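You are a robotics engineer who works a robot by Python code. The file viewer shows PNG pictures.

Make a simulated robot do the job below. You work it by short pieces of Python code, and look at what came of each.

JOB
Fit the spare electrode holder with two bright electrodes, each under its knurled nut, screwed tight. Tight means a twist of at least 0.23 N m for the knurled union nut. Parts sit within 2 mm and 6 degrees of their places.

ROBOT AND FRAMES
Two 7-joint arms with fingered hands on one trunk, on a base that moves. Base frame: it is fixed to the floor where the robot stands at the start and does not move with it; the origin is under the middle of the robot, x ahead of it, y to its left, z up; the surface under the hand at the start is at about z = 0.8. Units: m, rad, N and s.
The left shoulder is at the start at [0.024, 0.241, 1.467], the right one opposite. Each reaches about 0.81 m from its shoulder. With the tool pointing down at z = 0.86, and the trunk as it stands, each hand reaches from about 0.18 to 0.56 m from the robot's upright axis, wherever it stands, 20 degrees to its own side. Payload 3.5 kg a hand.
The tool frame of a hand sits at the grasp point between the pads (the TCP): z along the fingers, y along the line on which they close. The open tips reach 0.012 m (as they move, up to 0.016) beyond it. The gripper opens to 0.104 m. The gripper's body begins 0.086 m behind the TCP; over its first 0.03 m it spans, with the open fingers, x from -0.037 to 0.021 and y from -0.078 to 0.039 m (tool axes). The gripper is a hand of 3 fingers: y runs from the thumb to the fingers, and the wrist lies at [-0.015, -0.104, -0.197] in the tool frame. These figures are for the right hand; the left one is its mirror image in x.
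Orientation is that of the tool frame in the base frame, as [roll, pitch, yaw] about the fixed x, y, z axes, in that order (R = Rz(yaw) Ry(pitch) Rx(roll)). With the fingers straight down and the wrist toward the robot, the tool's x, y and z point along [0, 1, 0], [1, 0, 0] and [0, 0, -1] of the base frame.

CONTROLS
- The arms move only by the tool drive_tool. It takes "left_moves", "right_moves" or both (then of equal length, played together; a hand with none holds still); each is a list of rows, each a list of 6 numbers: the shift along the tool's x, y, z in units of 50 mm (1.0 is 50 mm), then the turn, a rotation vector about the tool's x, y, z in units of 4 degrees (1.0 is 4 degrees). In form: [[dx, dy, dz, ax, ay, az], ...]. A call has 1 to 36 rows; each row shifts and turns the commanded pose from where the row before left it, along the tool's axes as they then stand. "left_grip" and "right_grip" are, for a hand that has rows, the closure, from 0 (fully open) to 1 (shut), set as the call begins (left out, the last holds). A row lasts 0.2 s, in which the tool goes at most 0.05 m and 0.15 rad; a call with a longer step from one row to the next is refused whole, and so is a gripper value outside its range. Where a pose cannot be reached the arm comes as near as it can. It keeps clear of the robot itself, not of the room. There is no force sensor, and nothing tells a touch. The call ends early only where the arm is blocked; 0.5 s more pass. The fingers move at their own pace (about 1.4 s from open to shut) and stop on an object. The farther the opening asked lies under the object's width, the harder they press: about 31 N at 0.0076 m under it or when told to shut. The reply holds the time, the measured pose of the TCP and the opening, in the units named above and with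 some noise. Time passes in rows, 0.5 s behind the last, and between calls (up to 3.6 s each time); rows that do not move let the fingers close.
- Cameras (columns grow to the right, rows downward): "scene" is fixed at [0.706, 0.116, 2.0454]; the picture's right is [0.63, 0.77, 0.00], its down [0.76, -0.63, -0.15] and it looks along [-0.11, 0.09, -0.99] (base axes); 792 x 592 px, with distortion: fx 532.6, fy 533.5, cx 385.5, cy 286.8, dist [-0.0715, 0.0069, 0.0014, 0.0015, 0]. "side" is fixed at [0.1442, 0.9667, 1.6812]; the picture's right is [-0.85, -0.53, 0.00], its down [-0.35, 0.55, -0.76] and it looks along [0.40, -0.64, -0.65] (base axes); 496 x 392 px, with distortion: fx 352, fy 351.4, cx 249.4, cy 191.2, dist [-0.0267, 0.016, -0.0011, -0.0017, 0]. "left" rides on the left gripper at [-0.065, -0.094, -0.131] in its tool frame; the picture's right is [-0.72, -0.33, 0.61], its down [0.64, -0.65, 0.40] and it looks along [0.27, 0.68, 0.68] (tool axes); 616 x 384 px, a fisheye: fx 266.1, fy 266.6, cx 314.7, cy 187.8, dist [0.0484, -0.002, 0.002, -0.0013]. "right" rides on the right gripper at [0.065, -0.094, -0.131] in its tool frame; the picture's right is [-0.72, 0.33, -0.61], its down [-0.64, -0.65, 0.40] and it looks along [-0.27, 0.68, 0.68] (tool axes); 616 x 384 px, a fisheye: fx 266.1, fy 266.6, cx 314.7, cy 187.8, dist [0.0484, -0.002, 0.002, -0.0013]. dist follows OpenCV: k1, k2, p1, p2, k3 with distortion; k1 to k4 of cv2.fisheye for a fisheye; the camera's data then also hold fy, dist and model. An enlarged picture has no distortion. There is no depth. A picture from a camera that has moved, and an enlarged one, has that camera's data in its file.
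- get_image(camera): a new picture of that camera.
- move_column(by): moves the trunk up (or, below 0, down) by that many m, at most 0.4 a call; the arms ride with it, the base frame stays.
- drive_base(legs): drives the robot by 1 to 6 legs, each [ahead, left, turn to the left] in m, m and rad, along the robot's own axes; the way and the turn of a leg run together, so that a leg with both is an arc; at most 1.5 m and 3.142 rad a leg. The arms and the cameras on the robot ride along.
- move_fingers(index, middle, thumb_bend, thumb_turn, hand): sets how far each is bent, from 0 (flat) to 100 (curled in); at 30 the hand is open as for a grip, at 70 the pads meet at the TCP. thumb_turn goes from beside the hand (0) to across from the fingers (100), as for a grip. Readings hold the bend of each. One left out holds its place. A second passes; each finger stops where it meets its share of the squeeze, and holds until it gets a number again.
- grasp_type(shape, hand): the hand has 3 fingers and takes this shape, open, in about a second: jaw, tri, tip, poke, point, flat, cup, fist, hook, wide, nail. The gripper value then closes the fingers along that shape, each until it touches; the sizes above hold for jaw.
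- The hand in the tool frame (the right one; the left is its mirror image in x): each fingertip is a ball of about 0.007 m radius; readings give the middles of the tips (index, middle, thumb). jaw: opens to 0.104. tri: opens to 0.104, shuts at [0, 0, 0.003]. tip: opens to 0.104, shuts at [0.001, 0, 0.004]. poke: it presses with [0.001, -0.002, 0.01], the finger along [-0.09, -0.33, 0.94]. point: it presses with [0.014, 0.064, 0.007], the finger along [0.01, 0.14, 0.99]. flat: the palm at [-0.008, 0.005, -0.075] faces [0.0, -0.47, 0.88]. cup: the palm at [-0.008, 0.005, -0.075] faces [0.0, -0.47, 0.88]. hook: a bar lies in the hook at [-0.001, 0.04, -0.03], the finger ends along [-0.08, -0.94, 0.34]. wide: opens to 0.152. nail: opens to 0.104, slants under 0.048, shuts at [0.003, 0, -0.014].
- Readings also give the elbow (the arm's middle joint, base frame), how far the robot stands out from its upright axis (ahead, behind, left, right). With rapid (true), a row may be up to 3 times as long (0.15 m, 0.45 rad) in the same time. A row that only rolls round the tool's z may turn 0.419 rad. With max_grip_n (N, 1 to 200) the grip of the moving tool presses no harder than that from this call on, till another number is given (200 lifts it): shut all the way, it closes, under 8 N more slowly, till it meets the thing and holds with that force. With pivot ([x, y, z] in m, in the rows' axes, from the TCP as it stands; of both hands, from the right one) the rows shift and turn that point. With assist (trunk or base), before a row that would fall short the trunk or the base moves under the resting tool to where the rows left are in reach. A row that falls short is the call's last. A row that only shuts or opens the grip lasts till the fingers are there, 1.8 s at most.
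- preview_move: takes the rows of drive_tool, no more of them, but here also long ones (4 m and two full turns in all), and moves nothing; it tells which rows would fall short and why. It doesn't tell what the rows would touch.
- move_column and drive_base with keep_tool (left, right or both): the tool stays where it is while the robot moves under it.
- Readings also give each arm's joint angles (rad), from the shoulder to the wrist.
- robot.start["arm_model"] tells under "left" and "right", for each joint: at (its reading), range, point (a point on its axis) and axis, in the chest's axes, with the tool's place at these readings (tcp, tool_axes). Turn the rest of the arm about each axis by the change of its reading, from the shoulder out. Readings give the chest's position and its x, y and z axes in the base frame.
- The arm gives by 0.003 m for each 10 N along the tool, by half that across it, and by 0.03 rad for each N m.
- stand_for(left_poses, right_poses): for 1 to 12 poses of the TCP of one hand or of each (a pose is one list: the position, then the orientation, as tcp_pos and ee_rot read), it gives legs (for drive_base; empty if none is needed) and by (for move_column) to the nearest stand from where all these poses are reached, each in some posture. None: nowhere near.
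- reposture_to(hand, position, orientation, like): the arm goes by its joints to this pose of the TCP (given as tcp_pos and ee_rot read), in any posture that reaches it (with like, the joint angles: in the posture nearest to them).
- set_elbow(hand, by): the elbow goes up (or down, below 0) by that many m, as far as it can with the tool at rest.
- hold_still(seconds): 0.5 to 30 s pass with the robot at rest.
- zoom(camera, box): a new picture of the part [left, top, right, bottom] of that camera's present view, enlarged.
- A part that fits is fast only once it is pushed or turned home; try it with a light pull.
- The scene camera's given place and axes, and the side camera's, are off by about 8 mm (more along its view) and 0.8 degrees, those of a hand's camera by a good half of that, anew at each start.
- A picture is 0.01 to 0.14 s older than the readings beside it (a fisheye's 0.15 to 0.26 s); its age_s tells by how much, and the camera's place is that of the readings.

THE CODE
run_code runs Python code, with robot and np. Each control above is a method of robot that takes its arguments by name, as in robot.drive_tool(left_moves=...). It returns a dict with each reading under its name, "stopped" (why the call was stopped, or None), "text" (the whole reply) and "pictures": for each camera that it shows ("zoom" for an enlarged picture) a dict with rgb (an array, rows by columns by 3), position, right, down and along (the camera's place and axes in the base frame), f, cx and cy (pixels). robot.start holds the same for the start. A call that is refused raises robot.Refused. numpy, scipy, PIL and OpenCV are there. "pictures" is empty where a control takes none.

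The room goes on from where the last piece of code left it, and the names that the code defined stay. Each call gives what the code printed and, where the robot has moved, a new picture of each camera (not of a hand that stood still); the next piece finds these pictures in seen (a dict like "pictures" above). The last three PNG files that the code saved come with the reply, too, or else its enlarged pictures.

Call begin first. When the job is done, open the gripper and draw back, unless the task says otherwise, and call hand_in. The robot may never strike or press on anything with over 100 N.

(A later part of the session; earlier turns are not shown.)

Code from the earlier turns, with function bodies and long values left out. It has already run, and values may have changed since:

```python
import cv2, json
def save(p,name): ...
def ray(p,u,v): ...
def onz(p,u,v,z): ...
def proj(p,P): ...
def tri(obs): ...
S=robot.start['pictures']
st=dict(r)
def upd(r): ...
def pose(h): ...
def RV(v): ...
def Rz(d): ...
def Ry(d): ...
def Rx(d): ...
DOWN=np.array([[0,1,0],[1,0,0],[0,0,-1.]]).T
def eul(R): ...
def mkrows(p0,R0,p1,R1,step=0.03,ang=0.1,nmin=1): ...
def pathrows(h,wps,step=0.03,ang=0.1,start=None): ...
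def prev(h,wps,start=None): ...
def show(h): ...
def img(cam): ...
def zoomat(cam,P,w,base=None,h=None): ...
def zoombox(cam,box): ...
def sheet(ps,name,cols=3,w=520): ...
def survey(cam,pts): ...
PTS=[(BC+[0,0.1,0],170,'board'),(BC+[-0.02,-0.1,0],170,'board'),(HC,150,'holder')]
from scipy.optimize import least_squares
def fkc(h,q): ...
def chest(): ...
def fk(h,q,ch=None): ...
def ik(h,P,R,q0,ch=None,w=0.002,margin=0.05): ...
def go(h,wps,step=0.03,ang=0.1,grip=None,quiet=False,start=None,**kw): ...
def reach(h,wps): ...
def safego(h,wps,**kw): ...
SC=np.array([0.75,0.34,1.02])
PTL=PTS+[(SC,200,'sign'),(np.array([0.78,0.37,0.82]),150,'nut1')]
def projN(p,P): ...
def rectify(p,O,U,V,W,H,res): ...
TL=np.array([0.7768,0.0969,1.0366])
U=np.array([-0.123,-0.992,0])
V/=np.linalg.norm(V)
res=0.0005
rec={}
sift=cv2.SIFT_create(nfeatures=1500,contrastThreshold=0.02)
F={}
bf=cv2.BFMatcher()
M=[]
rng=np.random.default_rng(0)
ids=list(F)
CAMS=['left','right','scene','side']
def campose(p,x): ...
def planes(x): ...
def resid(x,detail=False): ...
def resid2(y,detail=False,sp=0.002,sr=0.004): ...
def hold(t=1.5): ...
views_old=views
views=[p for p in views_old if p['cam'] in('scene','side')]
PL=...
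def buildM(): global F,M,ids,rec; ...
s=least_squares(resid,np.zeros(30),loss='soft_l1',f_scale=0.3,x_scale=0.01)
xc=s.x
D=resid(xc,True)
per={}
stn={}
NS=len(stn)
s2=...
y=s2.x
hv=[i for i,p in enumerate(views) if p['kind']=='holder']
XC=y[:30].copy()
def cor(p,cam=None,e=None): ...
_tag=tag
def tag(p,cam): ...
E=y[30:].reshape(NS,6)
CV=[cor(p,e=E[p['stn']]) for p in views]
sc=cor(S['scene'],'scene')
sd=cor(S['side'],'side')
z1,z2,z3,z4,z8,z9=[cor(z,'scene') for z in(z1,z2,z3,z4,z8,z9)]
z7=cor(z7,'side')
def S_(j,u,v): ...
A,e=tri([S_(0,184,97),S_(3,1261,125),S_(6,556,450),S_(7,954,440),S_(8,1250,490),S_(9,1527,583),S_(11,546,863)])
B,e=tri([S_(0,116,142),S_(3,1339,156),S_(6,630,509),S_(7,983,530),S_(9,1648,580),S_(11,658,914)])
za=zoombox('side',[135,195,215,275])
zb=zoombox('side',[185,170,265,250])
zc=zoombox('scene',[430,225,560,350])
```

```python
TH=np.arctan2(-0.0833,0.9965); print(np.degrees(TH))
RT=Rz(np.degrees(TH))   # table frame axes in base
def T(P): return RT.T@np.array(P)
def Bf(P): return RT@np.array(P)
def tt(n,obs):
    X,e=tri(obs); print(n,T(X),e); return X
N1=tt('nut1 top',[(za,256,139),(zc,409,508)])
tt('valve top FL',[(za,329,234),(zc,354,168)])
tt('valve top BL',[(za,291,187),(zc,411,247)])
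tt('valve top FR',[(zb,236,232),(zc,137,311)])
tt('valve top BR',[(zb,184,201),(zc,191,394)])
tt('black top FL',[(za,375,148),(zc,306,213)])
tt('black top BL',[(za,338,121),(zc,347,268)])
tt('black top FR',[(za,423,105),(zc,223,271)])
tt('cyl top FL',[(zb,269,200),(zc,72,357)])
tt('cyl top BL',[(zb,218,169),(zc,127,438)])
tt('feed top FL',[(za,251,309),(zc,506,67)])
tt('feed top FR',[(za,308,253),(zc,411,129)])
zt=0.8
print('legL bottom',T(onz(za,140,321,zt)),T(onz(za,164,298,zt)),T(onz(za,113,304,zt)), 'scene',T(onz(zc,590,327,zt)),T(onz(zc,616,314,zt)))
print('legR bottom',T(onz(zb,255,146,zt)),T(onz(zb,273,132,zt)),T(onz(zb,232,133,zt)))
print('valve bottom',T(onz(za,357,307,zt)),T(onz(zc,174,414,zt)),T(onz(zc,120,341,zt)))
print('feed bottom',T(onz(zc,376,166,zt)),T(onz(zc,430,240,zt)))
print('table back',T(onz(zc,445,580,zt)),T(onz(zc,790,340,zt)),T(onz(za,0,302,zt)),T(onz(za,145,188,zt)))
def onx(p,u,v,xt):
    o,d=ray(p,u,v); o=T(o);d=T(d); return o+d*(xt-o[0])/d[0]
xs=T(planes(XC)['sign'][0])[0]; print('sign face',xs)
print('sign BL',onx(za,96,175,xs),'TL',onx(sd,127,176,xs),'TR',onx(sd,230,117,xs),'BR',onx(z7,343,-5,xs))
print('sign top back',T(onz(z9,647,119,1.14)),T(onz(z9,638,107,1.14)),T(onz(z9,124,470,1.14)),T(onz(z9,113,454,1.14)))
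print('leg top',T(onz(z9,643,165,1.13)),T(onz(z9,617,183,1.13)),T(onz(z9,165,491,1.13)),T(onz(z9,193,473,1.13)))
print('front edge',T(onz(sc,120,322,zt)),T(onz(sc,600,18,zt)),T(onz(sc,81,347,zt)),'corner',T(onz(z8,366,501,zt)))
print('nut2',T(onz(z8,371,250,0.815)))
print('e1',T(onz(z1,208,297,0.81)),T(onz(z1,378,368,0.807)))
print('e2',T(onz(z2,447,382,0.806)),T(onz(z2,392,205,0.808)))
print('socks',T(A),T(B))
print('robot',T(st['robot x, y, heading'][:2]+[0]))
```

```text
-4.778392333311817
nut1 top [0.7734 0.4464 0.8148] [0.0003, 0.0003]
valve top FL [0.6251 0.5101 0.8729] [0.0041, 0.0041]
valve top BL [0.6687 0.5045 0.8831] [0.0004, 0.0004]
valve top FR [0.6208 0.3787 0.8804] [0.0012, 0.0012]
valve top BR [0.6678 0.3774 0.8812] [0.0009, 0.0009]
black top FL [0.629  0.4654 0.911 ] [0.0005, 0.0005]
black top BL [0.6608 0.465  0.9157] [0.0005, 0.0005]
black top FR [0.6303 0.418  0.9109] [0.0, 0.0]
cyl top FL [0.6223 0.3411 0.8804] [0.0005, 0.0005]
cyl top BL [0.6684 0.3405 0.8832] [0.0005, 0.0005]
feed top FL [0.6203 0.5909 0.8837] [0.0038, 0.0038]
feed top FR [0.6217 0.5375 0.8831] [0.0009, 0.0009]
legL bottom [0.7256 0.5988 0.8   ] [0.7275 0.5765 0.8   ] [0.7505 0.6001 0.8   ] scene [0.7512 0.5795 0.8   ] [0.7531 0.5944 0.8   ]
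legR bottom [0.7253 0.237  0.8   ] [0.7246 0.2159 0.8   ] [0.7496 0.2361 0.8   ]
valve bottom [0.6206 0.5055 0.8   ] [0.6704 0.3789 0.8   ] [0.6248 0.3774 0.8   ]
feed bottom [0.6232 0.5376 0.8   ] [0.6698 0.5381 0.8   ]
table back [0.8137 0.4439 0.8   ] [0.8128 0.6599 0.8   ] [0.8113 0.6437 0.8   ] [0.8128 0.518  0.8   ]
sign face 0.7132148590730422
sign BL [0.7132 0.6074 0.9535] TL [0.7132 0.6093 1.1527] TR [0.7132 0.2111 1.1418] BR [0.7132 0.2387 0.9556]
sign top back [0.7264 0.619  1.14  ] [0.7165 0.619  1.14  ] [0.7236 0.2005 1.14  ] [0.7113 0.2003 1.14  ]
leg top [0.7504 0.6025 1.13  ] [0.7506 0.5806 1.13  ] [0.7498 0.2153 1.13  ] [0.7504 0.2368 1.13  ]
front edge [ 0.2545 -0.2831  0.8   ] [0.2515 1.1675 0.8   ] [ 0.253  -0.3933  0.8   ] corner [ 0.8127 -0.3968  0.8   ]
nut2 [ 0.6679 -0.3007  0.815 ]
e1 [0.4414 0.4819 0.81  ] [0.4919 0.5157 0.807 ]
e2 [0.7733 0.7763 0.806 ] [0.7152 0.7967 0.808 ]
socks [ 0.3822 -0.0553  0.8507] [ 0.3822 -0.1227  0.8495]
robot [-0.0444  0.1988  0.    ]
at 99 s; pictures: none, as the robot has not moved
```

```python
HA=np.array([0,0.603,0.798]); HA/=np.linalg.norm(HA)
def FL(h): return np.array([0.015 if h=='left' else -0.015,-0.0717,-0.1535])
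BOX=[215,205,395,365]
bg=zoombox('scene',BOX)
R0=Rz(0)@Rx(-90)@DOWN; F0=np.array([0.39,0.2,1.03])
def rollpose(a):
    R=R0@RV(HA*np.radians(a)); return F0-R@FL('left'),R
safego('left',[rollpose(0)],grip=0.55)
hold(1.0); print(st['left_fingertips'],st['left_bend'])
z=zoombox('scene',BOX)
sheet([bg,z],'a.png',cols=2,w=792)
```

```text
left hand would fall short: row 11 (row 11: the arm is stretched; short by 0.021 m and 0.07 rad; the last pose is in reach with the trunk moved by -0.1 m; with assist the robot looks for a place from which the rows are in reach)
[[-0.0056, 0.0591, 0.0025], [0.0105, 0.0588, 0.0037], [0.0, -0.0591, 0.0024]] [30.0, 30.0, 30.0, 97.0]
at 100 s; pictures: scene, side, a.png
```

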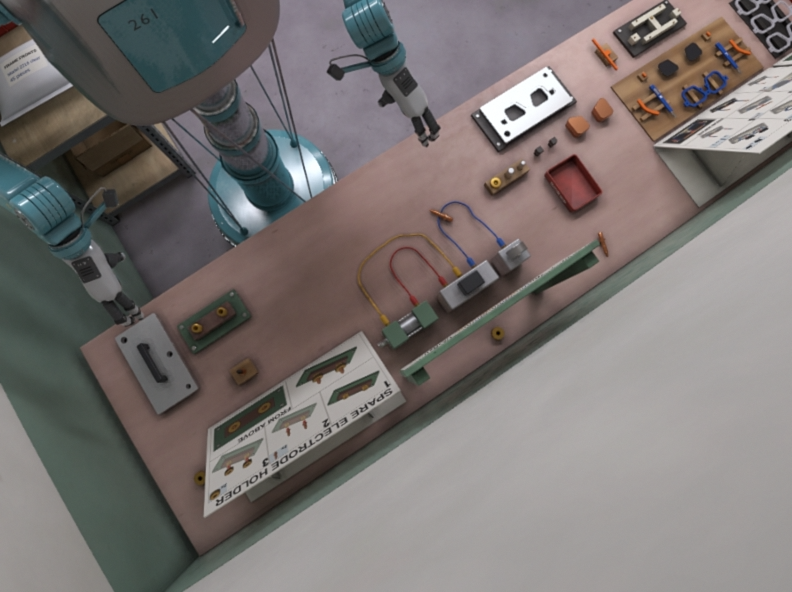

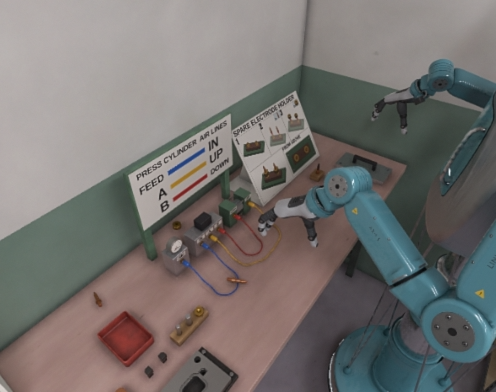

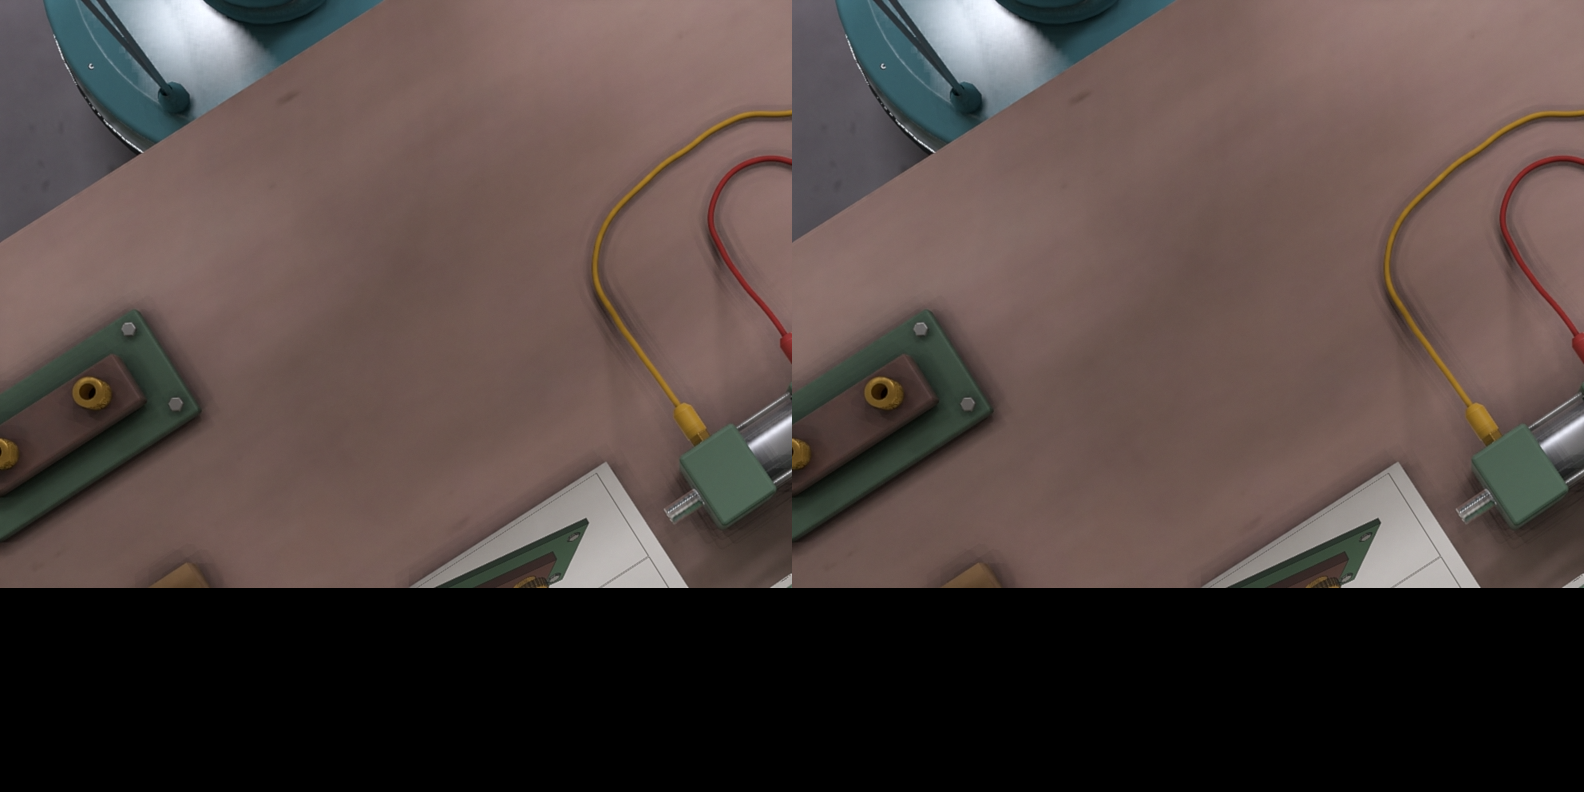

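```python
r=upd(robot.move_column(by=-0.1)); print(r['text'])
reach('left',[rollpose(0)])
```

```text
time_s: 102.0
left_tcp_pos: [0.3629, 0.4496, 0.9825]
left_ee_rot: [-3.14, 0.002, 1.738]
left_width: 0.1038
left_shape: jaw
left_bend: [30.0, 30.0, 30.0, 97.0]
left_fingertips: [[-0.0056, 0.0591, 0.0025], [0.0105, 0.0588, 0.0037], [0.0, -0.0591, 0.0024]]
left_joint angles: [-0.033, 0.326, -0.185, 2.189, 0.03, -1.468, 0.483]
left_elbow: [0.0099, 0.5357, 1.0801]
right_tcp_pos: [0.3009, -0.1537, 1.0024]
right_ee_rot: [-3.14, -0.002, 1.226]
right_width: 0.104
right_shape: jaw
right_bend: [30.0, 30.0, 30.0, 97.0]
right_fingertips: [[0.0058, 0.0579, 0.0027], [-0.0118, 0.0591, 0.0042], [0.0004, -0.0587, 0.0021]]
right_joint angles: [-0.321, 0.48, 0.178, 2.367, 0.222, -1.44, 0.538]
right_elbow: [-0.0632, -0.1797, 1.1106]
trunk travel left (down, up): [-0.462, 0.292]
robot x, y, heading: [-0.0277, 0.2018, 0.005]
stands out: [0.467, 0.24, 0.395, 0.452]
chest position: [-0.0179, 0.203, 1.3684]
chest axes: [[0.9994, 0.0015, -0.0342], [-0.0015, 1.0, 0.0], [0.0342, 0.0001, 0.9994]]
at 102 s; pictures: scene, right, left, side
```

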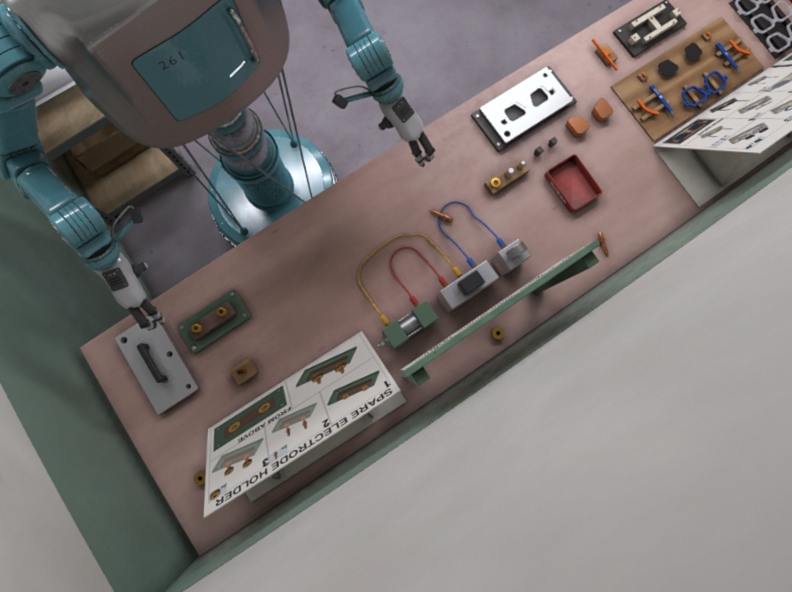

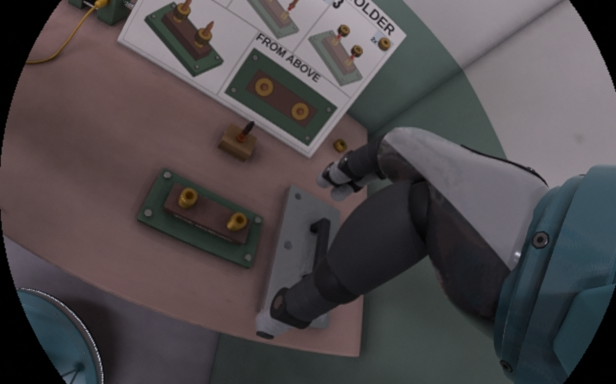

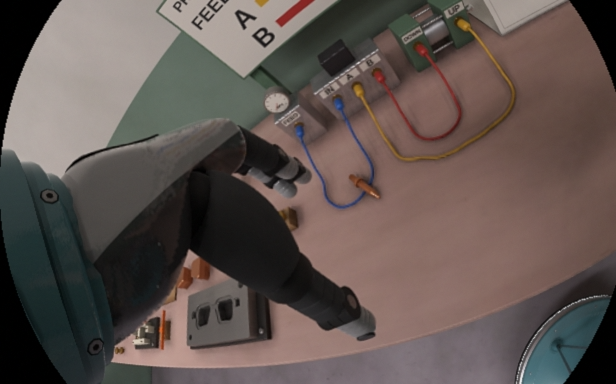

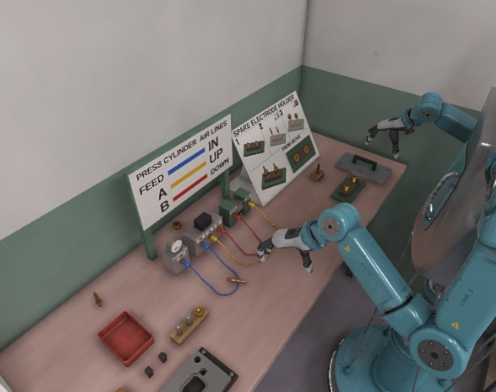

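```python
BOX=[215,195,405,365]
bg=zoombox('scene',BOX)
sil={'jaw':[],'point':[]}
safego('left',[rollpose(0)],grip=0.55)
hold(1.0); print(st['left_fingertips'],st['left_bend'],st['left_width'])
def snap(key):
    z=zoombox('scene',BOX); z['hand']=pose('left'); z['tips']=st['left_fingertips']; sil[key].append(z)
snap('jaw')
cur=0
def rollto(a):
    global cur
    n=int(np.ceil(abs(a-cur)/15)); ok=safego('left',[rollpose(b) for b in np.linspace(cur,a,n+1)[1:]],quiet=True)
    if ok: cur=a
    hold(0.8); return ok
for a in (30,60,90,120,150):
    if rollto(a): snap('jaw'); print(a,st['left_joint angles'])
    else: break
sheet(sil['jaw'],'a.png',cols=3,w=600)
```

```text
left p [0.4621 0.0486 1.0397] z [ 0.0046 -1.     -0.0008] y [ 1.      0.0046 -0.0057] w 0.047 q [0.803, 0.12, -1.508, 1.052, 1.196, 0.419, 1.269] elb [0.2137, 0.4517, 1.1508]
  err mm [-0.4 -2.1  5.3] deg [-0.0463 -0.3289 -0.2642]
[[-0.0062, 0.0293, 0.0038], [0.0116, 0.0309, 0.0029], [-0.0005, -0.0307, 0.0028]] [52.0, 52.0, 51.0, 100.0] 0.047
30 [0.764, 0.117, -1.414, 1.063, 1.061, 0.368, 0.799]
60 [0.709, 0.105, -1.311, 1.066, 0.892, 0.309, 0.353]
90 [0.665, 0.087, -1.223, 1.059, 0.688, 0.279, -0.037]
120 [0.627, 0.08, -1.155, 1.072, 0.518, 0.255, -0.452]
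150 [0.592, 0.066, -1.075, 1.089, 0.276, 0.216, -0.803]
at 119 s; pictures: scene, left, side, a.png
```

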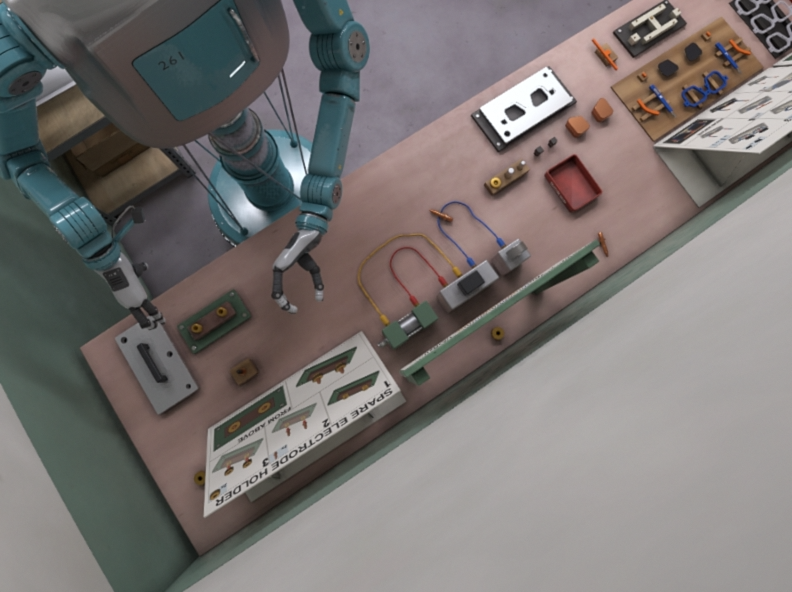

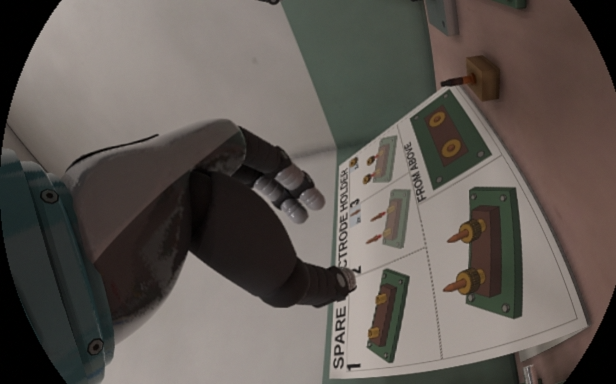

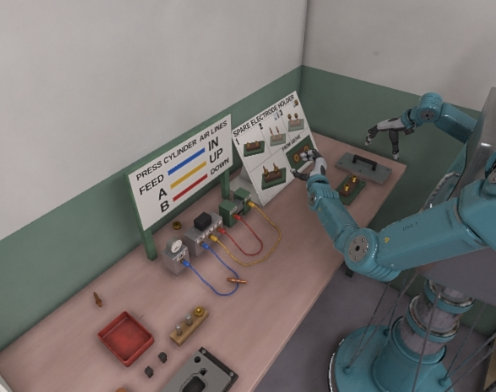

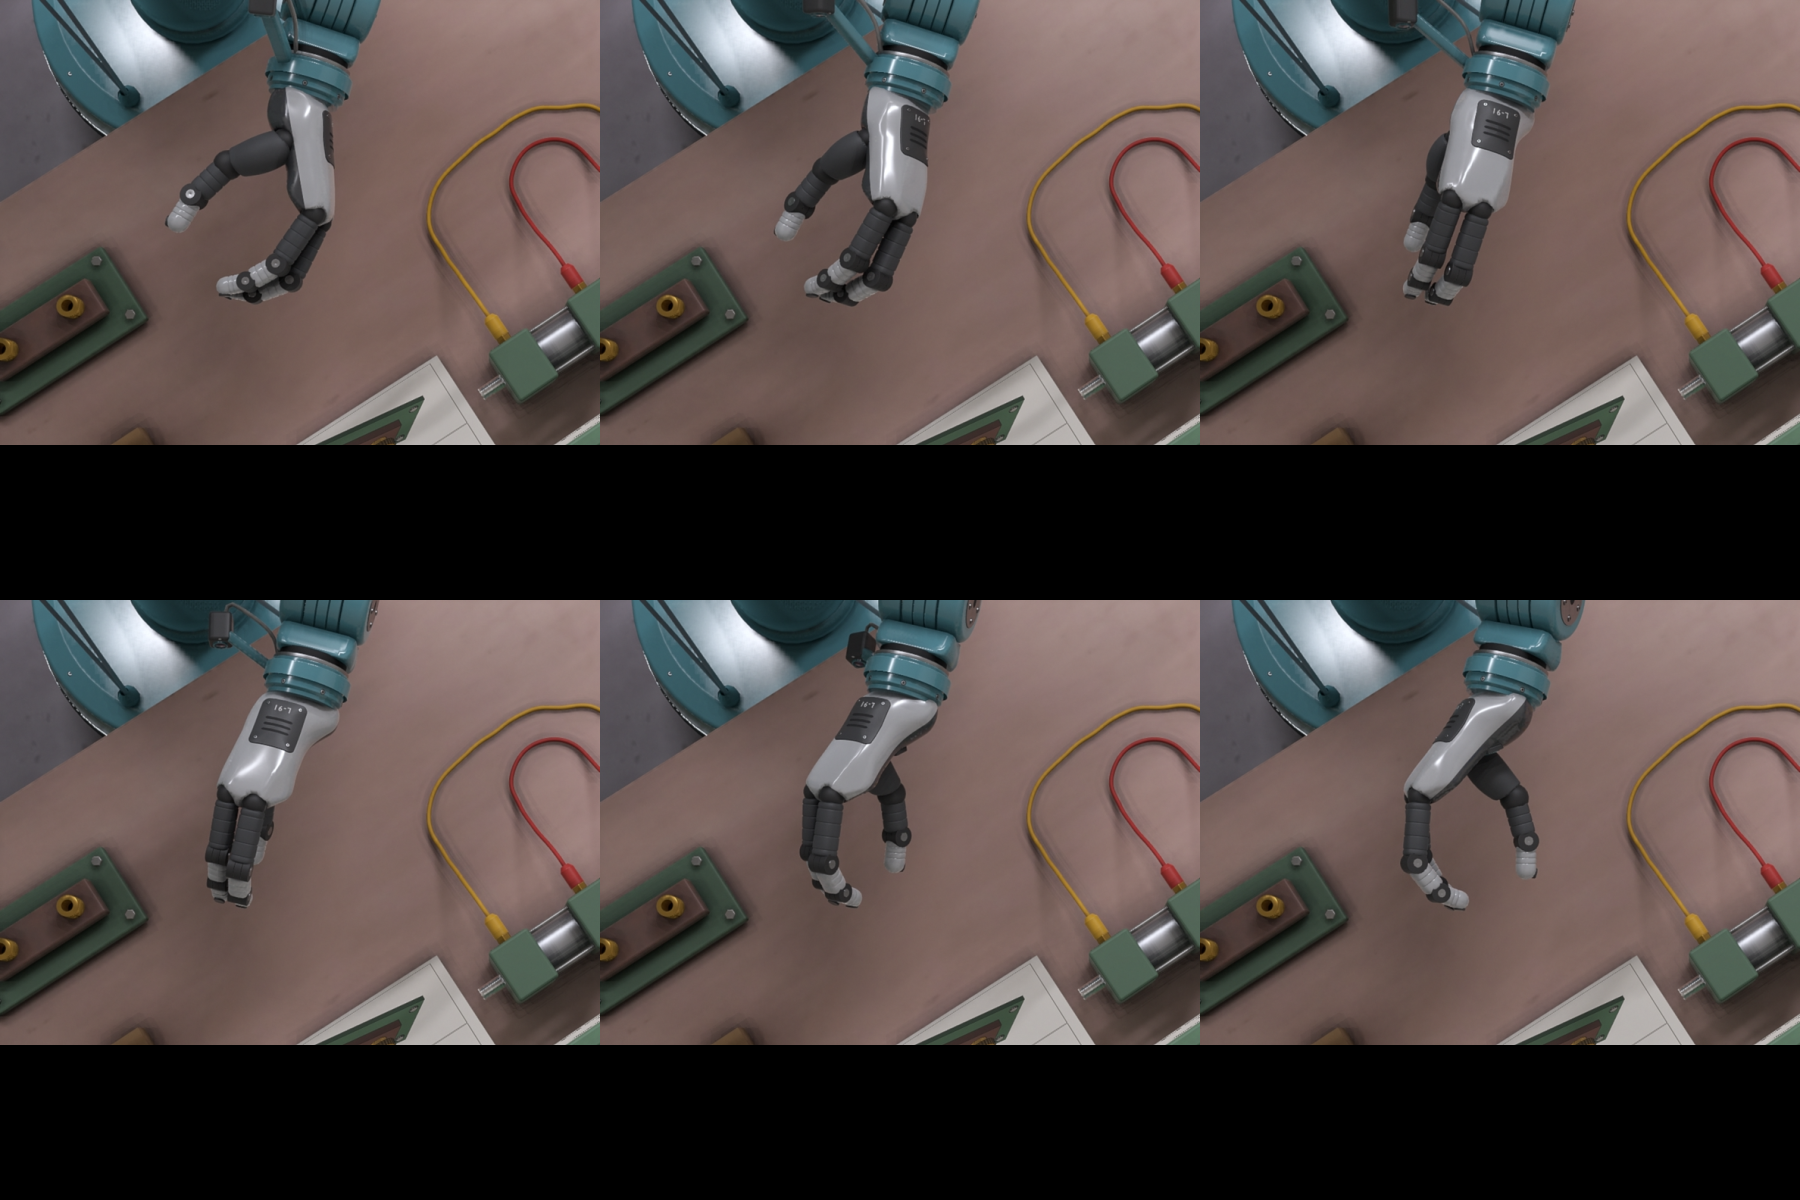

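```python
def gridview(p,O,Uu,Vv,ur,vr,res=0.0003,step=0.02,lab=1000):
    # picture rectified on plane O+u*Uu+v*Vv ; v grows downward
    im=rectify(p,O+ur[0]*Uu+vr[0]*Vv,Uu,Vv,ur[1]-ur[0],vr[1]-vr[0],res).copy()
    ov=im.copy()
    for u in np.arange(np.ceil(ur[0]/step-1e-6)*step,ur[1],step):
        x=int(round((u-ur[0])/res)); cv2.line(ov,(x,0),(x,im.shape[0]),(255,255,0),1); cv2.putText(im,'%d'%round(u*lab),(x+2,12),0,0.4,(255,255,255),1);cv2.putText(ov,'%d'%round(u*lab),(x+2,12),0,0.4,(255,255,255),1)
    for v in np.arange(np.ceil(vr[0]/step-1e-6)*step,vr[1],step):
        yv=int(round((v-vr[0])/res)); cv2.line(ov,(0,yv),(im.shape[1],yv),(255,255,0),1); cv2.putText(im,'%d'%round(v*lab),(2,yv-2),0,0.4,(255,255,255),1);cv2.putText(ov,'%d'%round(v*lab),(2,yv-2),0,0.4,(255,255,255),1)
    return cv2.addWeighted(im,0.65,ov,0.35,0)
BOX=[225,165,405,345]
SH={}
def shape(h,s): return upd(robot.grasp_type(shape=s,hand=h))
def grip(h,g,n=None):
    a={h+'_moves':[[0]*6],h+'_grip':g}
    if n: a['max_grip_n']=n
    return upd(robot.drive_tool(**a))
def shapes(tagn):
    for nm,s,g in [('jaw55','jaw',0.55),('jaw90','jaw',0.9),('nail60','nail',0.6),('tri60','tri',0.6),('point','point',None),('flat','flat',None)]:
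        shape('left',s)
        if g is not None: grip('left',g)
        hold(0.6); z=zoombox('scene',BOX); z['hand']=pose('left'); z['tips']=np.array(st['left_fingertips']); z['bend']=st['left_bend']; SH[nm,tagn]=z
        print(nm,st['left_fingertips'],st['left_bend'],st['left_width'])
rollto(78); shapes('y')
shape('left','jaw'); rollto(-13); shapes('x'); shape('left','jaw')
YP=np.array([0,HA[2],-HA[1]])
ims=[]
for nm in ['jaw55','jaw90','nail60','tri60','point','flat']:
    z=SH[nm,'x']; P,R=z['hand']; ims.append(gridview(z,P,R[:,1],R[:,2],(-0.13,0.11),(-0.2,0.03),0.0004))
print((z['position']-P)@R)
sheet(ims,'a.png',cols=3,w=600)
ims=[]
for nm in ['jaw55','jaw90','nail60','tri60','point','flat']:
    z=SH[nm,'y']; P,R=z['hand']; ims.append(gridview(z,P+R@YP*0.035,R[:,0],R@HA,(-0.12,0.12),(-0.18,0.06),0.0004))
print((z['position']-P)@R)
sheet(ims,'b.png',cols=3,w=600)
```

```text
jaw55 [[-0.0054, 0.0308, 0.0042], [0.0106, 0.0309, 0.004], [0.0004, -0.0305, 0.0026]] [52.0, 52.0, 52.0, 100.0] 0.0467
jaw90 [[-0.0066, 0.0121, 0.004], [0.0113, 0.0121, 0.0041], [-0.0002, -0.0127, 0.0029]] [66.0, 66.0, 66.0, 100.0] 0.0102
nail60 [[-0.0004, 0.0276, -0.014], [0.0089, -0.0026, -0.0469], [-0.0009, -0.0275, -0.0151]] [64.0, 93.0, 42.0, 100.0] 0.0419
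tri60 [[-0.0093, 0.0287, 0.0035], [0.0089, 0.0263, 0.0051], [0.0001, -0.0291, 0.0036]] [54.0, 54.0, 54.0, 100.0] 0.0415
point [[-0.014, 0.0622, 0.0005], [0.0084, -0.0072, -0.0567], [-0.0187, 0.031, -0.0268]] [29.0, 100.0, 98.0, 87.0] 0.0964
flat [[-0.0118, 0.0967, -0.024], [0.011, 0.1056, -0.0201], [-0.0411, 0.0561, -0.047]] [0.0, 0.0, 32.0, 0.0] 0.0964
jaw55 [[-0.006, 0.0301, 0.0038], [0.0111, 0.0305, 0.0043], [0.0003, -0.0306, 0.0037]] [52.0, 52.0, 51.0, 100.0] 0.047
jaw90 [[-0.0067, 0.0124, 0.0039], [0.011, 0.0114, 0.0036], [-0.0003, -0.0128, 0.0026]] [66.0, 66.0, 67.0, 100.0] 0.0086
nail60 [[-0.0008, 0.0284, -0.0136], [0.0089, -0.0025, -0.0479], [-0.001, -0.0281, -0.0149]] [63.0, 93.0, 42.0, 100.0] 0.0423
tri60 [[-0.0079, 0.0269, 0.0035], [0.0095, 0.0278, 0.0038], [-0.0005, -0.0286, 0.0028]] [54.0, 54.0, 54.0, 100.0] 0.0411
point [[-0.0144, 0.0634, 0.0], [0.0101, -0.0074, -0.0567], [-0.0181, 0.03, -0.0265]] [28.0, 100.0, 99.0, 87.0] 0.0001
flat [[-0.0118, 0.0961, -0.025], [0.011, 0.1061, -0.019], [-0.0409, 0.0567, -0.047]] [0.0, 0.0, 32.0, 0.0] 0.0001
[-1.0217  0.0566  0.0704]
[ 0.0083  0.9068 -0.5797]
at 163 s; pictures: scene, left, side, a.png, b.png
```

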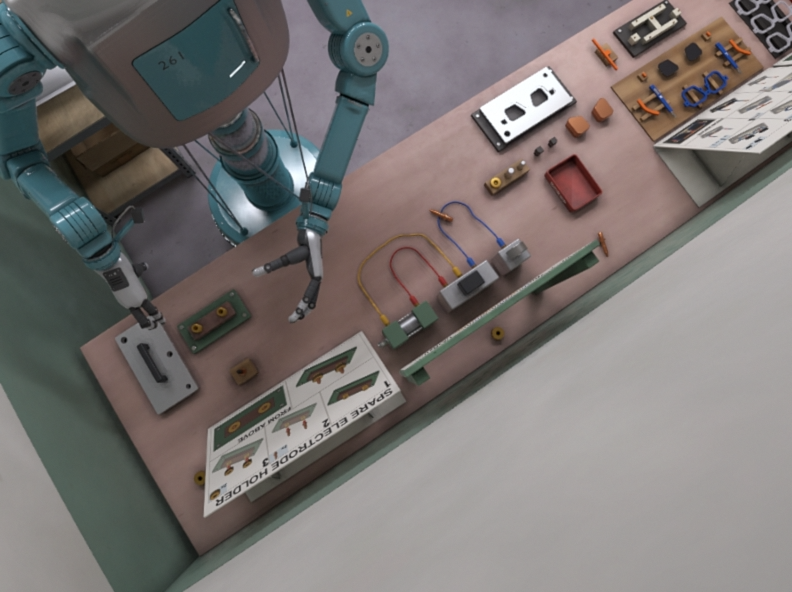

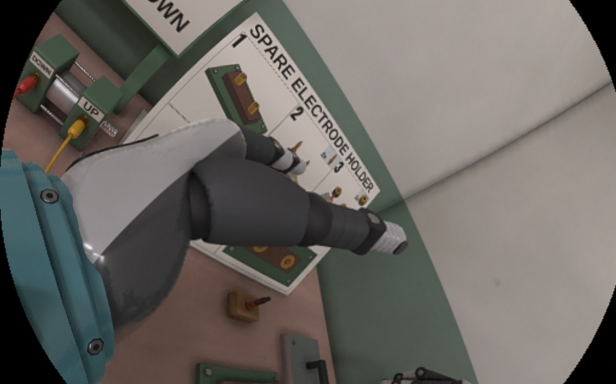

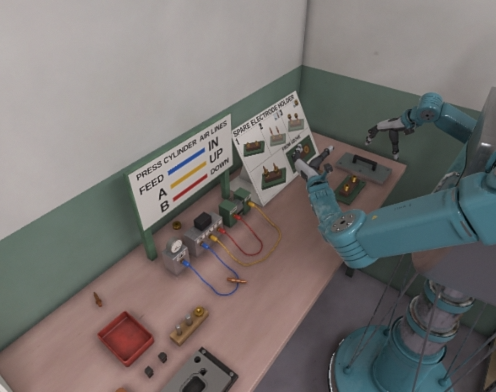

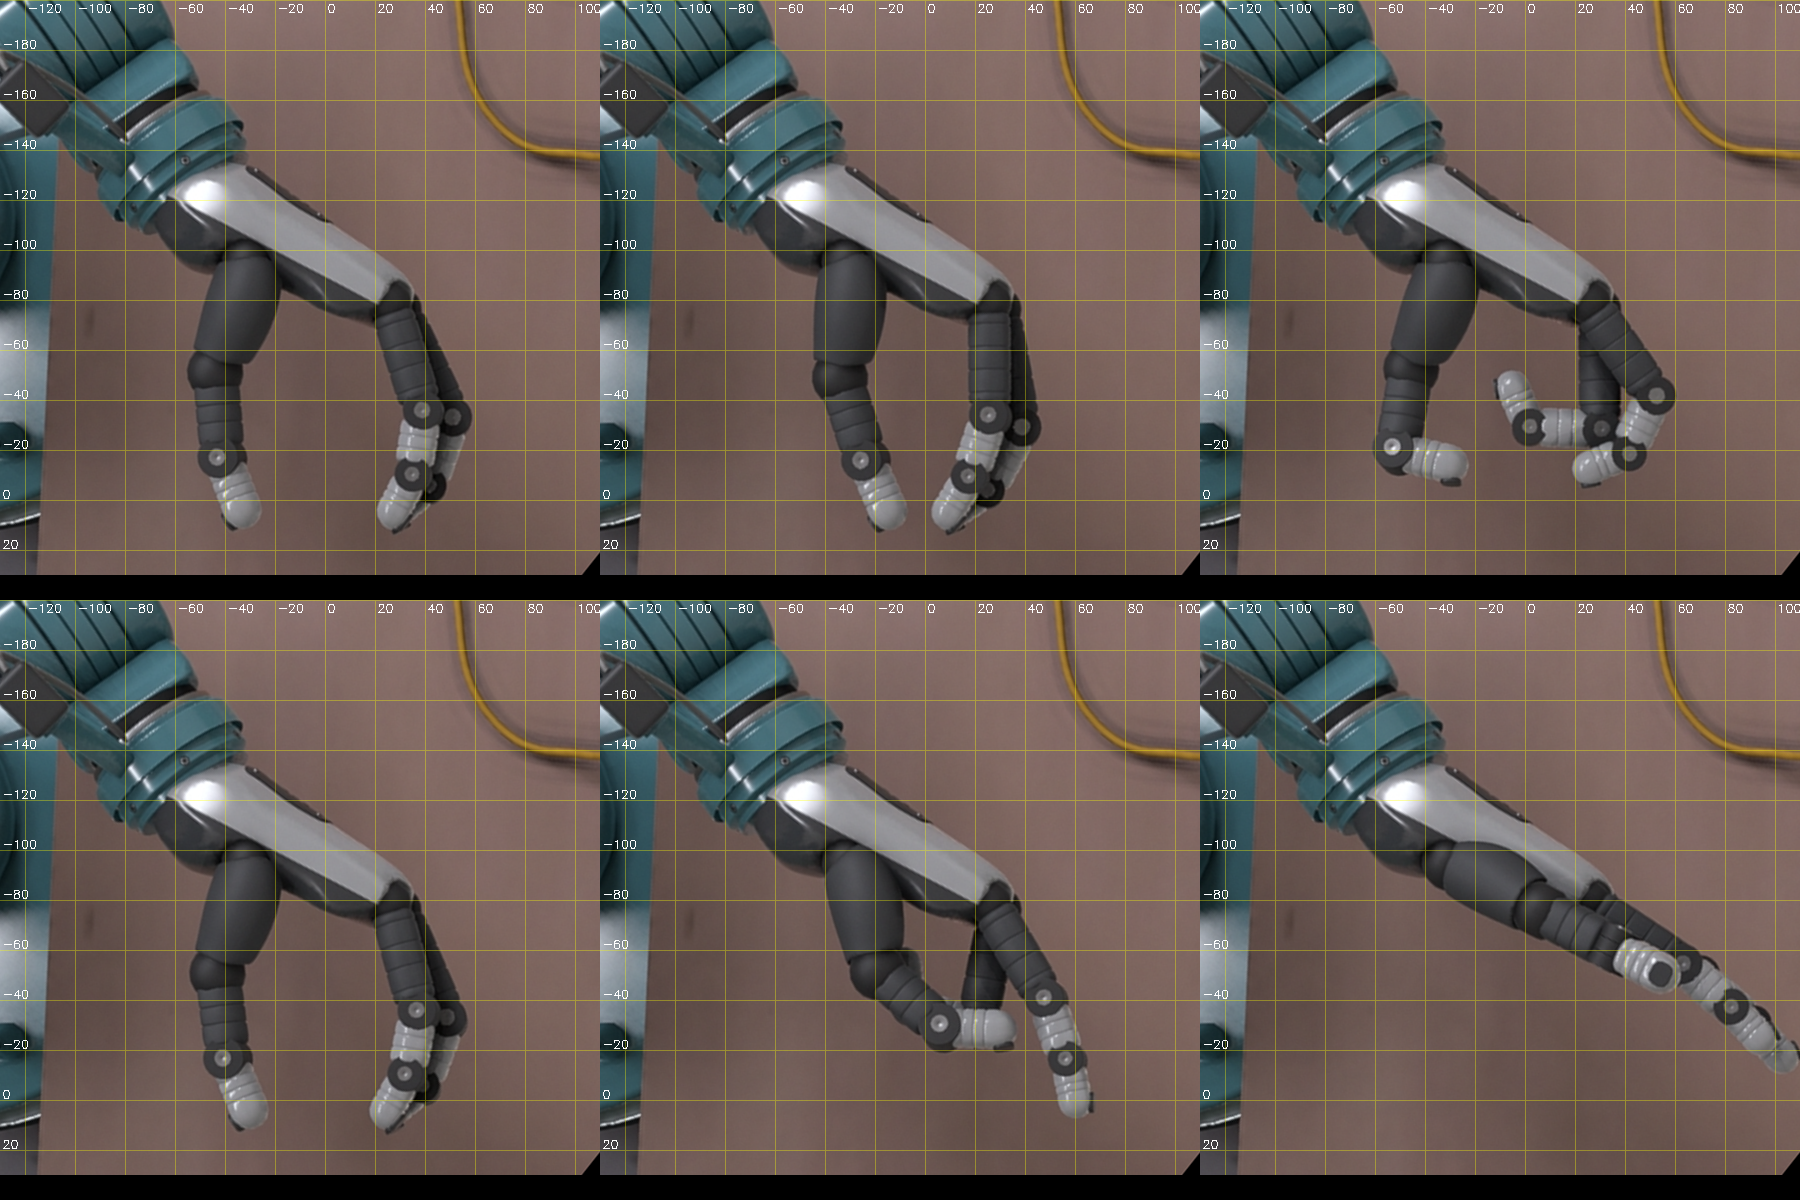

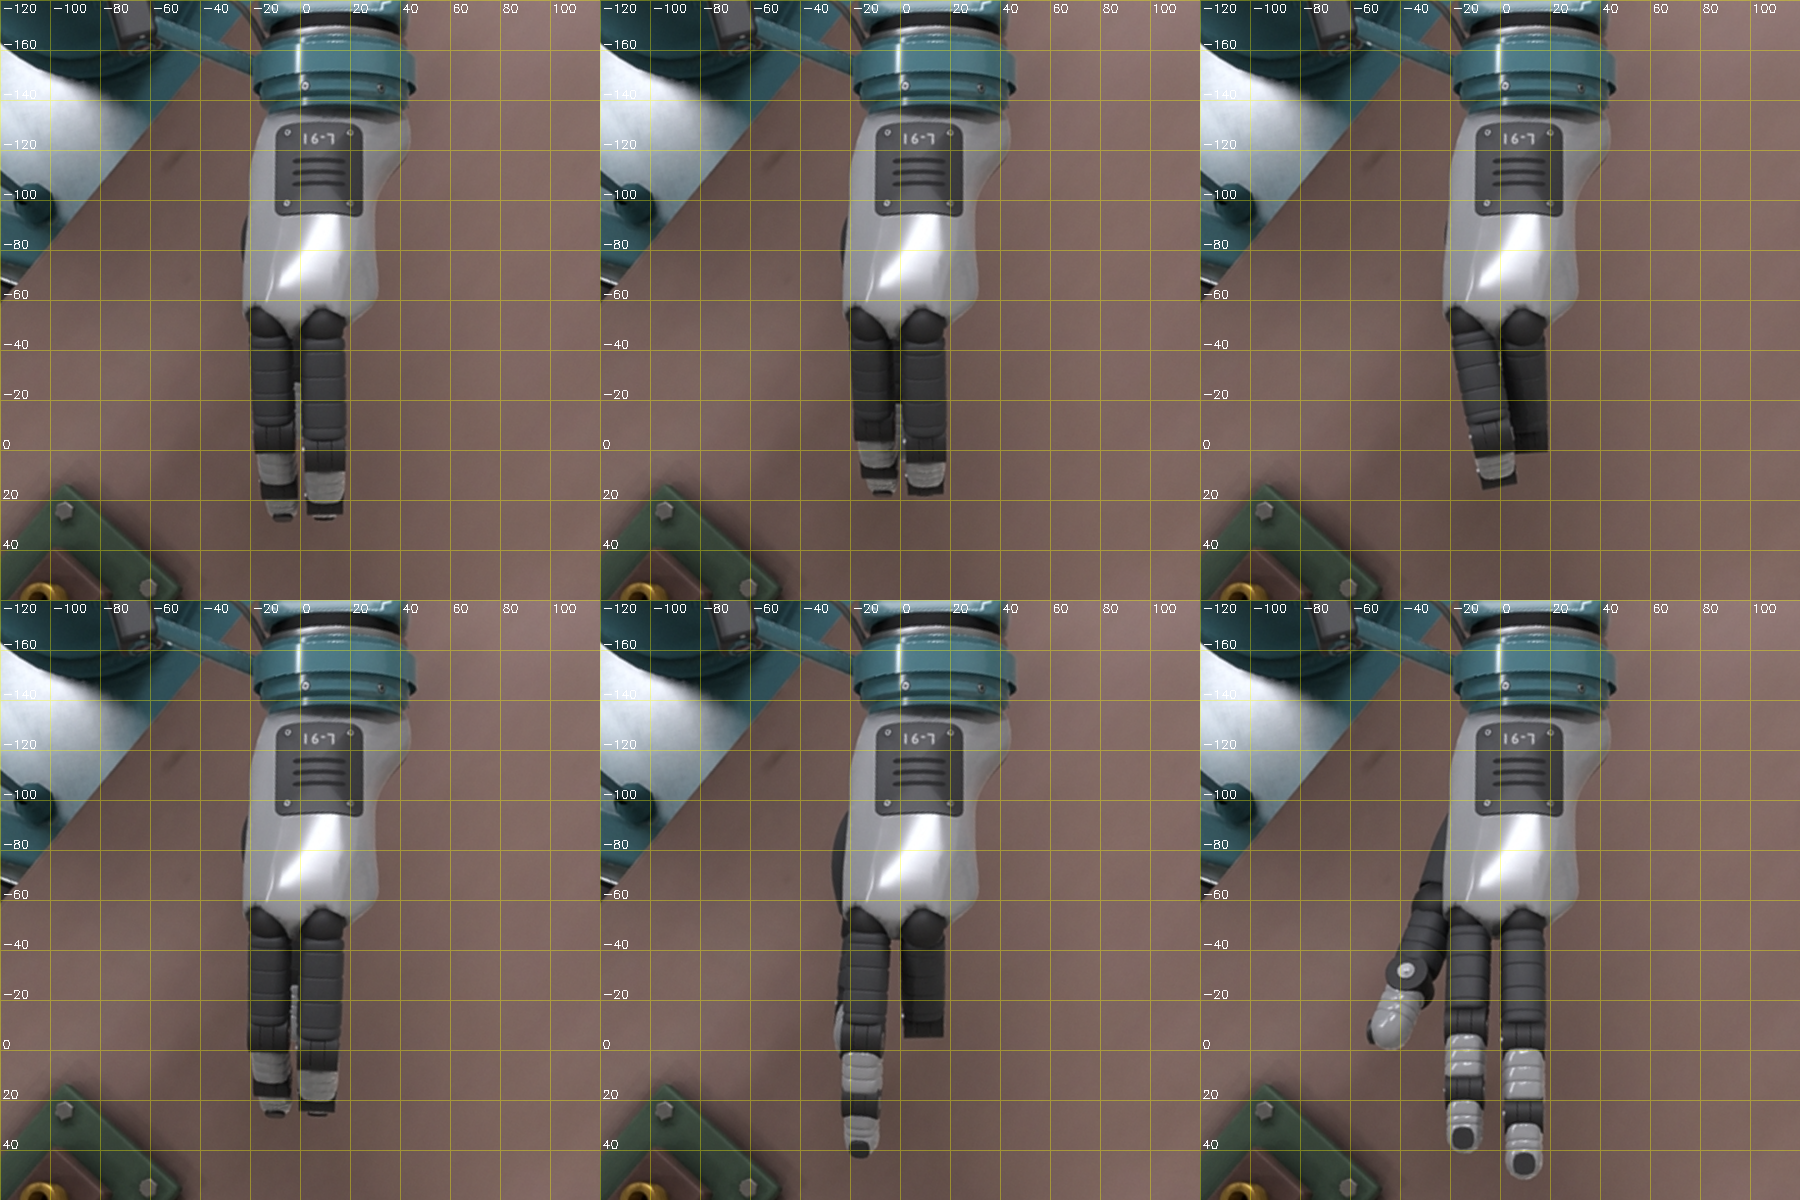

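```python
def caps(a,b,ra,rb,n=None):
    a=np.array(a,float);b=np.array(b,float); n=n or max(2,int(np.linalg.norm(b-a)/6)+1)
    return [list(a+(b-a)*s)+[ra+(rb-ra)*s] for s in np.linspace(0,1,n)]
def chain(pts,rs):
    o=[]
    for i in range(len(pts)-1): o+=caps(pts[i],pts[i+1],rs[i],rs[i+1])
    return o
def body():  # left hand, mm
    o=[]
    for x0,x1 in((0,-12),(12,4),(22,20)):
        o+=chain([(x0,-50,-115),(x1,-12,-99),(x1,24,-83)],[21,15,11])
    yp=YP;ha=HA
    for al,r in((-141,30),(-150,33),(-160,33),(-172,31)):
        for t in np.linspace(0,2*np.pi,20,endpoint=False):
            c=ha*al+yp*(35+(r-6)*np.cos(t)); o.append([15+(r-6)*np.sin(t),c[1],c[2],6])
    o+=caps(np.array([15,-84,-170]),np.array([15,-104,-197]),37,50,4)
    cam=np.array([-65,-94,-131.]); lk=np.array([0.27,0.68,0.68])
    o+=caps(cam-lk*6,cam-lk*26,16,17,3); o+=caps(cam-lk*12,(-15,-72,-142),7,7)
    return o
def fingers(kind,w=47):
    h=w/2+7.3; s=(h-30.5)/(30.5-12.3)
    if kind=='jaw':
        o=chain([(-10,-30,-90),(-6,-42-9*s,-51),(-2,-41-17*s,-16),(0,-h,3)],[14,11,9,7.5])
        o+=chain([(-13,29,-80),(-10,41+14*s,-36),(-8,37+17*s,-10),(-6,h,4)],[9,9,8,7.5])
        o+=chain([(10,32,-78),(10,53+12*s,-33),(11,45+17*s,-5),(11,h,4)],[9,9,8,7.5])
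    if kind=='flat':
        o=chain([(-12,-33,-95),(-22,4,-78),(-37,36,-60),(-41,56,-47)],[13,11,9,8])
        o+=chain([(-13,29,-80),(-12,65,-55),(-12,84,-37),(-12,96.5,-24.5)],[9,9,8,7.5])
        o+=chain([(10,32,-78),(10,72,-52),(11,92,-33),(11,106,-19.5)],[9,9,8,7.5])
    if kind=='point':
        o=chain([(-12,-25,-90),(-15,-19,-50),(-18,8,-31),(-18,30,-27)],[14,11,9,8])
        o+=chain([(-13,29,-80),(-13,50,-41),(-14,58,-17),(-14,63,0)],[9,9,8,7.5])
        o+=chain([(10,32,-78),(10,26,-28),(10,-3,-35),(10,-7,-57)],[9,9,8,7.5])
    return o
def handS(h,kind='jaw',w=47,fo=None):
    a=np.array(body()+(fo if fo is not None else fingers(kind,w)))/1000
    if h=='right': a[:,0]*=-1
    return a
OB={'sign':[0.711,0.726,0.2,0.615,0.951,1.155],'legR':[0.724,0.751,0.214,0.238,0.8,1.14],'legL':[0.724,0.751,0.577,0.602,0.8,1.14],
'valve':[0.621,0.670,0.377,0.506,0.8,0.883],'black':[0.628,0.662,0.417,0.466,0.8,0.915],'cyl':[0.621,0.669,0.2,0.342,0.8,0.883],
'feed':[0.62,0.671,0.537,0.592,0.8,0.884],'gauge':[0.628,0.657,0.54,0.588,0.8,0.93],'plugs':[0.57,0.63,0.22,0.58,0.8,0.865],
'wall':[0.815,1.2,-1,2,0,3],'wallR':[-2,2,-1,-0.397,0,3]}
def clear(sp,P,R,names=None,det=False):  # P,R in table frame
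    C=sp[:,:3]@R.T+P; best={}
    for n,b in OB.items():
        if names and n not in names: continue
        b=np.array(b); q=np.maximum(b[0::2]-C,C-b[1::2])
        d=np.linalg.norm(np.maximum(q,0),axis=1)+np.minimum(q.max(1),0)-sp[:,3]
        best[n]=d.min()
    if det: return {k:round(float(v)*1000,1) for k,v in best.items() if v<0.03}
    return min(best.values())
N1T=np.array([0.7734,0.4464,0.809])
for h in('left','right'):
    sp=handS(h,'jaw',42); res_=[]
    for yaw in range(-180,180,5):
        for lean in range(-60,61,5):
            for tilt in (-15,-7,0,7,15):
                R=Rz(yaw)@Rx(lean)@Ry(tilt)@DOWN
                tips=np.array([[0,-28,3],[-6,28,4],[11,28,4]])/1000*[1 if h=='left' else -1,1,1]
                zt_=(tips@R.T)[:,2]
                P=N1T-R@np.array([0,0,0.0035]); P[2]=0.808-zt_.min()
                res_.append((clear(sp,P,R),yaw,lean,tilt,P,R,zt_+P[2]))
    res_.sort(key=lambda a:-a[0])
    for a in res_[:10]: print(h,round(a[0]*1000,1),a[1:4],a[6],clear(sp,a[4],a[5],det=True))
```

```text
left 5.2 (75, -25, -15) [0.808  0.8228 0.8156] {'sign': 6.9, 'valve': 5.2, 'black': 20.4, 'cyl': 15.6, 'wall': 24.5}
left 3.2 (40, -35, 7) [0.8207 0.8178 0.808 ] {'sign': 3.3, 'valve': 9.2, 'black': 3.2, 'gauge': 15.2, 'wall': 4.9}
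left 2.2 (70, -20, -15) [0.808  0.8228 0.8169] {'sign': 2.2, 'valve': 10.0, 'black': 19.9, 'cyl': 22.9, 'wall': 21.6}
left 1.7 (90, -35, -7) [0.8095 0.8178 0.808 ] {'sign': 1.7, 'valve': 1.7, 'black': 18.6, 'cyl': 10.7}
left 1.7 (30, -35, 0) [0.8151 0.8178 0.808 ] {'sign': 16.4, 'valve': 2.5, 'black': 1.7, 'feed': 25.2, 'gauge': 3.5, 'wall': 2.5}
left 1.6 (35, -35, 7) [0.8207 0.8178 0.808 ] {'sign': 5.1, 'valve': 12.1, 'black': 11.7, 'feed': 28.4, 'gauge': 6.9, 'wall': 1.6}
left 1.3 (80, -30, -15) [0.808  0.8227 0.8142] {'sign': 8.1, 'valve': 1.3, 'black': 20.5, 'cyl': 6.8, 'wall': 27.6}
left 0.6 (85, -30, -7) [0.8084 0.8165 0.808 ] {'sign': 0.6, 'valve': 5.9, 'black': 18.1, 'cyl': 19.7, 'wall': 27.9}
left 0.4 (40, -40, 7) [0.8211 0.8189 0.808 ] {'sign': 12.2, 'valve': 0.4, 'black': 4.4, 'feed': 22.4, 'gauge': 0.7, 'wall': 5.6}
left 0.2 (30, -25, 0) [0.8136 0.8152 0.808 ] {'sign': 0.4, 'valve': 16.7, 'black': 0.8, 'wall': 0.2}
right 2.5 (-35, 40, 7) [0.8211 0.8189 0.808 ] {'sign': 13.4, 'valve': 3.9, 'black': 4.6, 'cyl': 27.0, 'wall': 2.5}
right 1.7 (-40, 45, 15) [0.8267 0.82   0.808 ] {'sign': 8.8, 'valve': 4.4, 'black': 18.4, 'cyl': 16.2, 'wall': 1.7}
right 1.6 (-35, 35, 7) [0.8207 0.8178 0.808 ] {'sign': 5.1, 'valve': 12.1, 'black': 3.6, 'wall': 1.6}
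right 1.0 (-30, 0, -15) [0.808  0.8215 0.8215] {'sign': 1.0, 'legL': 15.3, 'valve': 20.0, 'black': 4.3, 'feed': 29.3, 'gauge': 8.0, 'wall': 2.7}
right 0.1 (-35, 5, -15) [0.808  0.822  0.8205] {'sign': 4.0, 'legL': 10.5, 'valve': 16.4, 'black': 0.1, 'gauge': 8.1, 'wall': 5.3}
right -0.3 (-40, 40, 15) [0.8269 0.8189 0.808 ] {'sign': -0.3, 'valve': 13.0, 'black': 16.7, 'cyl': 28.9, 'wall': 1.2}
right -0.3 (-45, 45, 15) [0.8267 0.82   0.808 ] {'sign': 9.5, 'valve': -0.3, 'black': 8.7, 'cyl': 20.3, 'wall': 5.3}
right -0.5 (-45, 40, 15) [0.8269 0.8189 0.808 ] {'sign': -0.5, 'valve': 9.1, 'black': 7.7, 'wall': 4.7}
right -1.0 (-25, 40, 0) [0.8158 0.8189 0.808 ] {'sign': 19.4, 'valve': -0.1, 'black': 7.2, 'cyl': 17.8, 'wall': -1.0}
right -1.2 (-30, 25, 0) [0.8136 0.8152 0.808 ] {'sign': 0.4, 'valve': 16.7, 'black': -1.2, 'wall': 0.2}
at 163 s; pictures: none, as the robot has not moved
```

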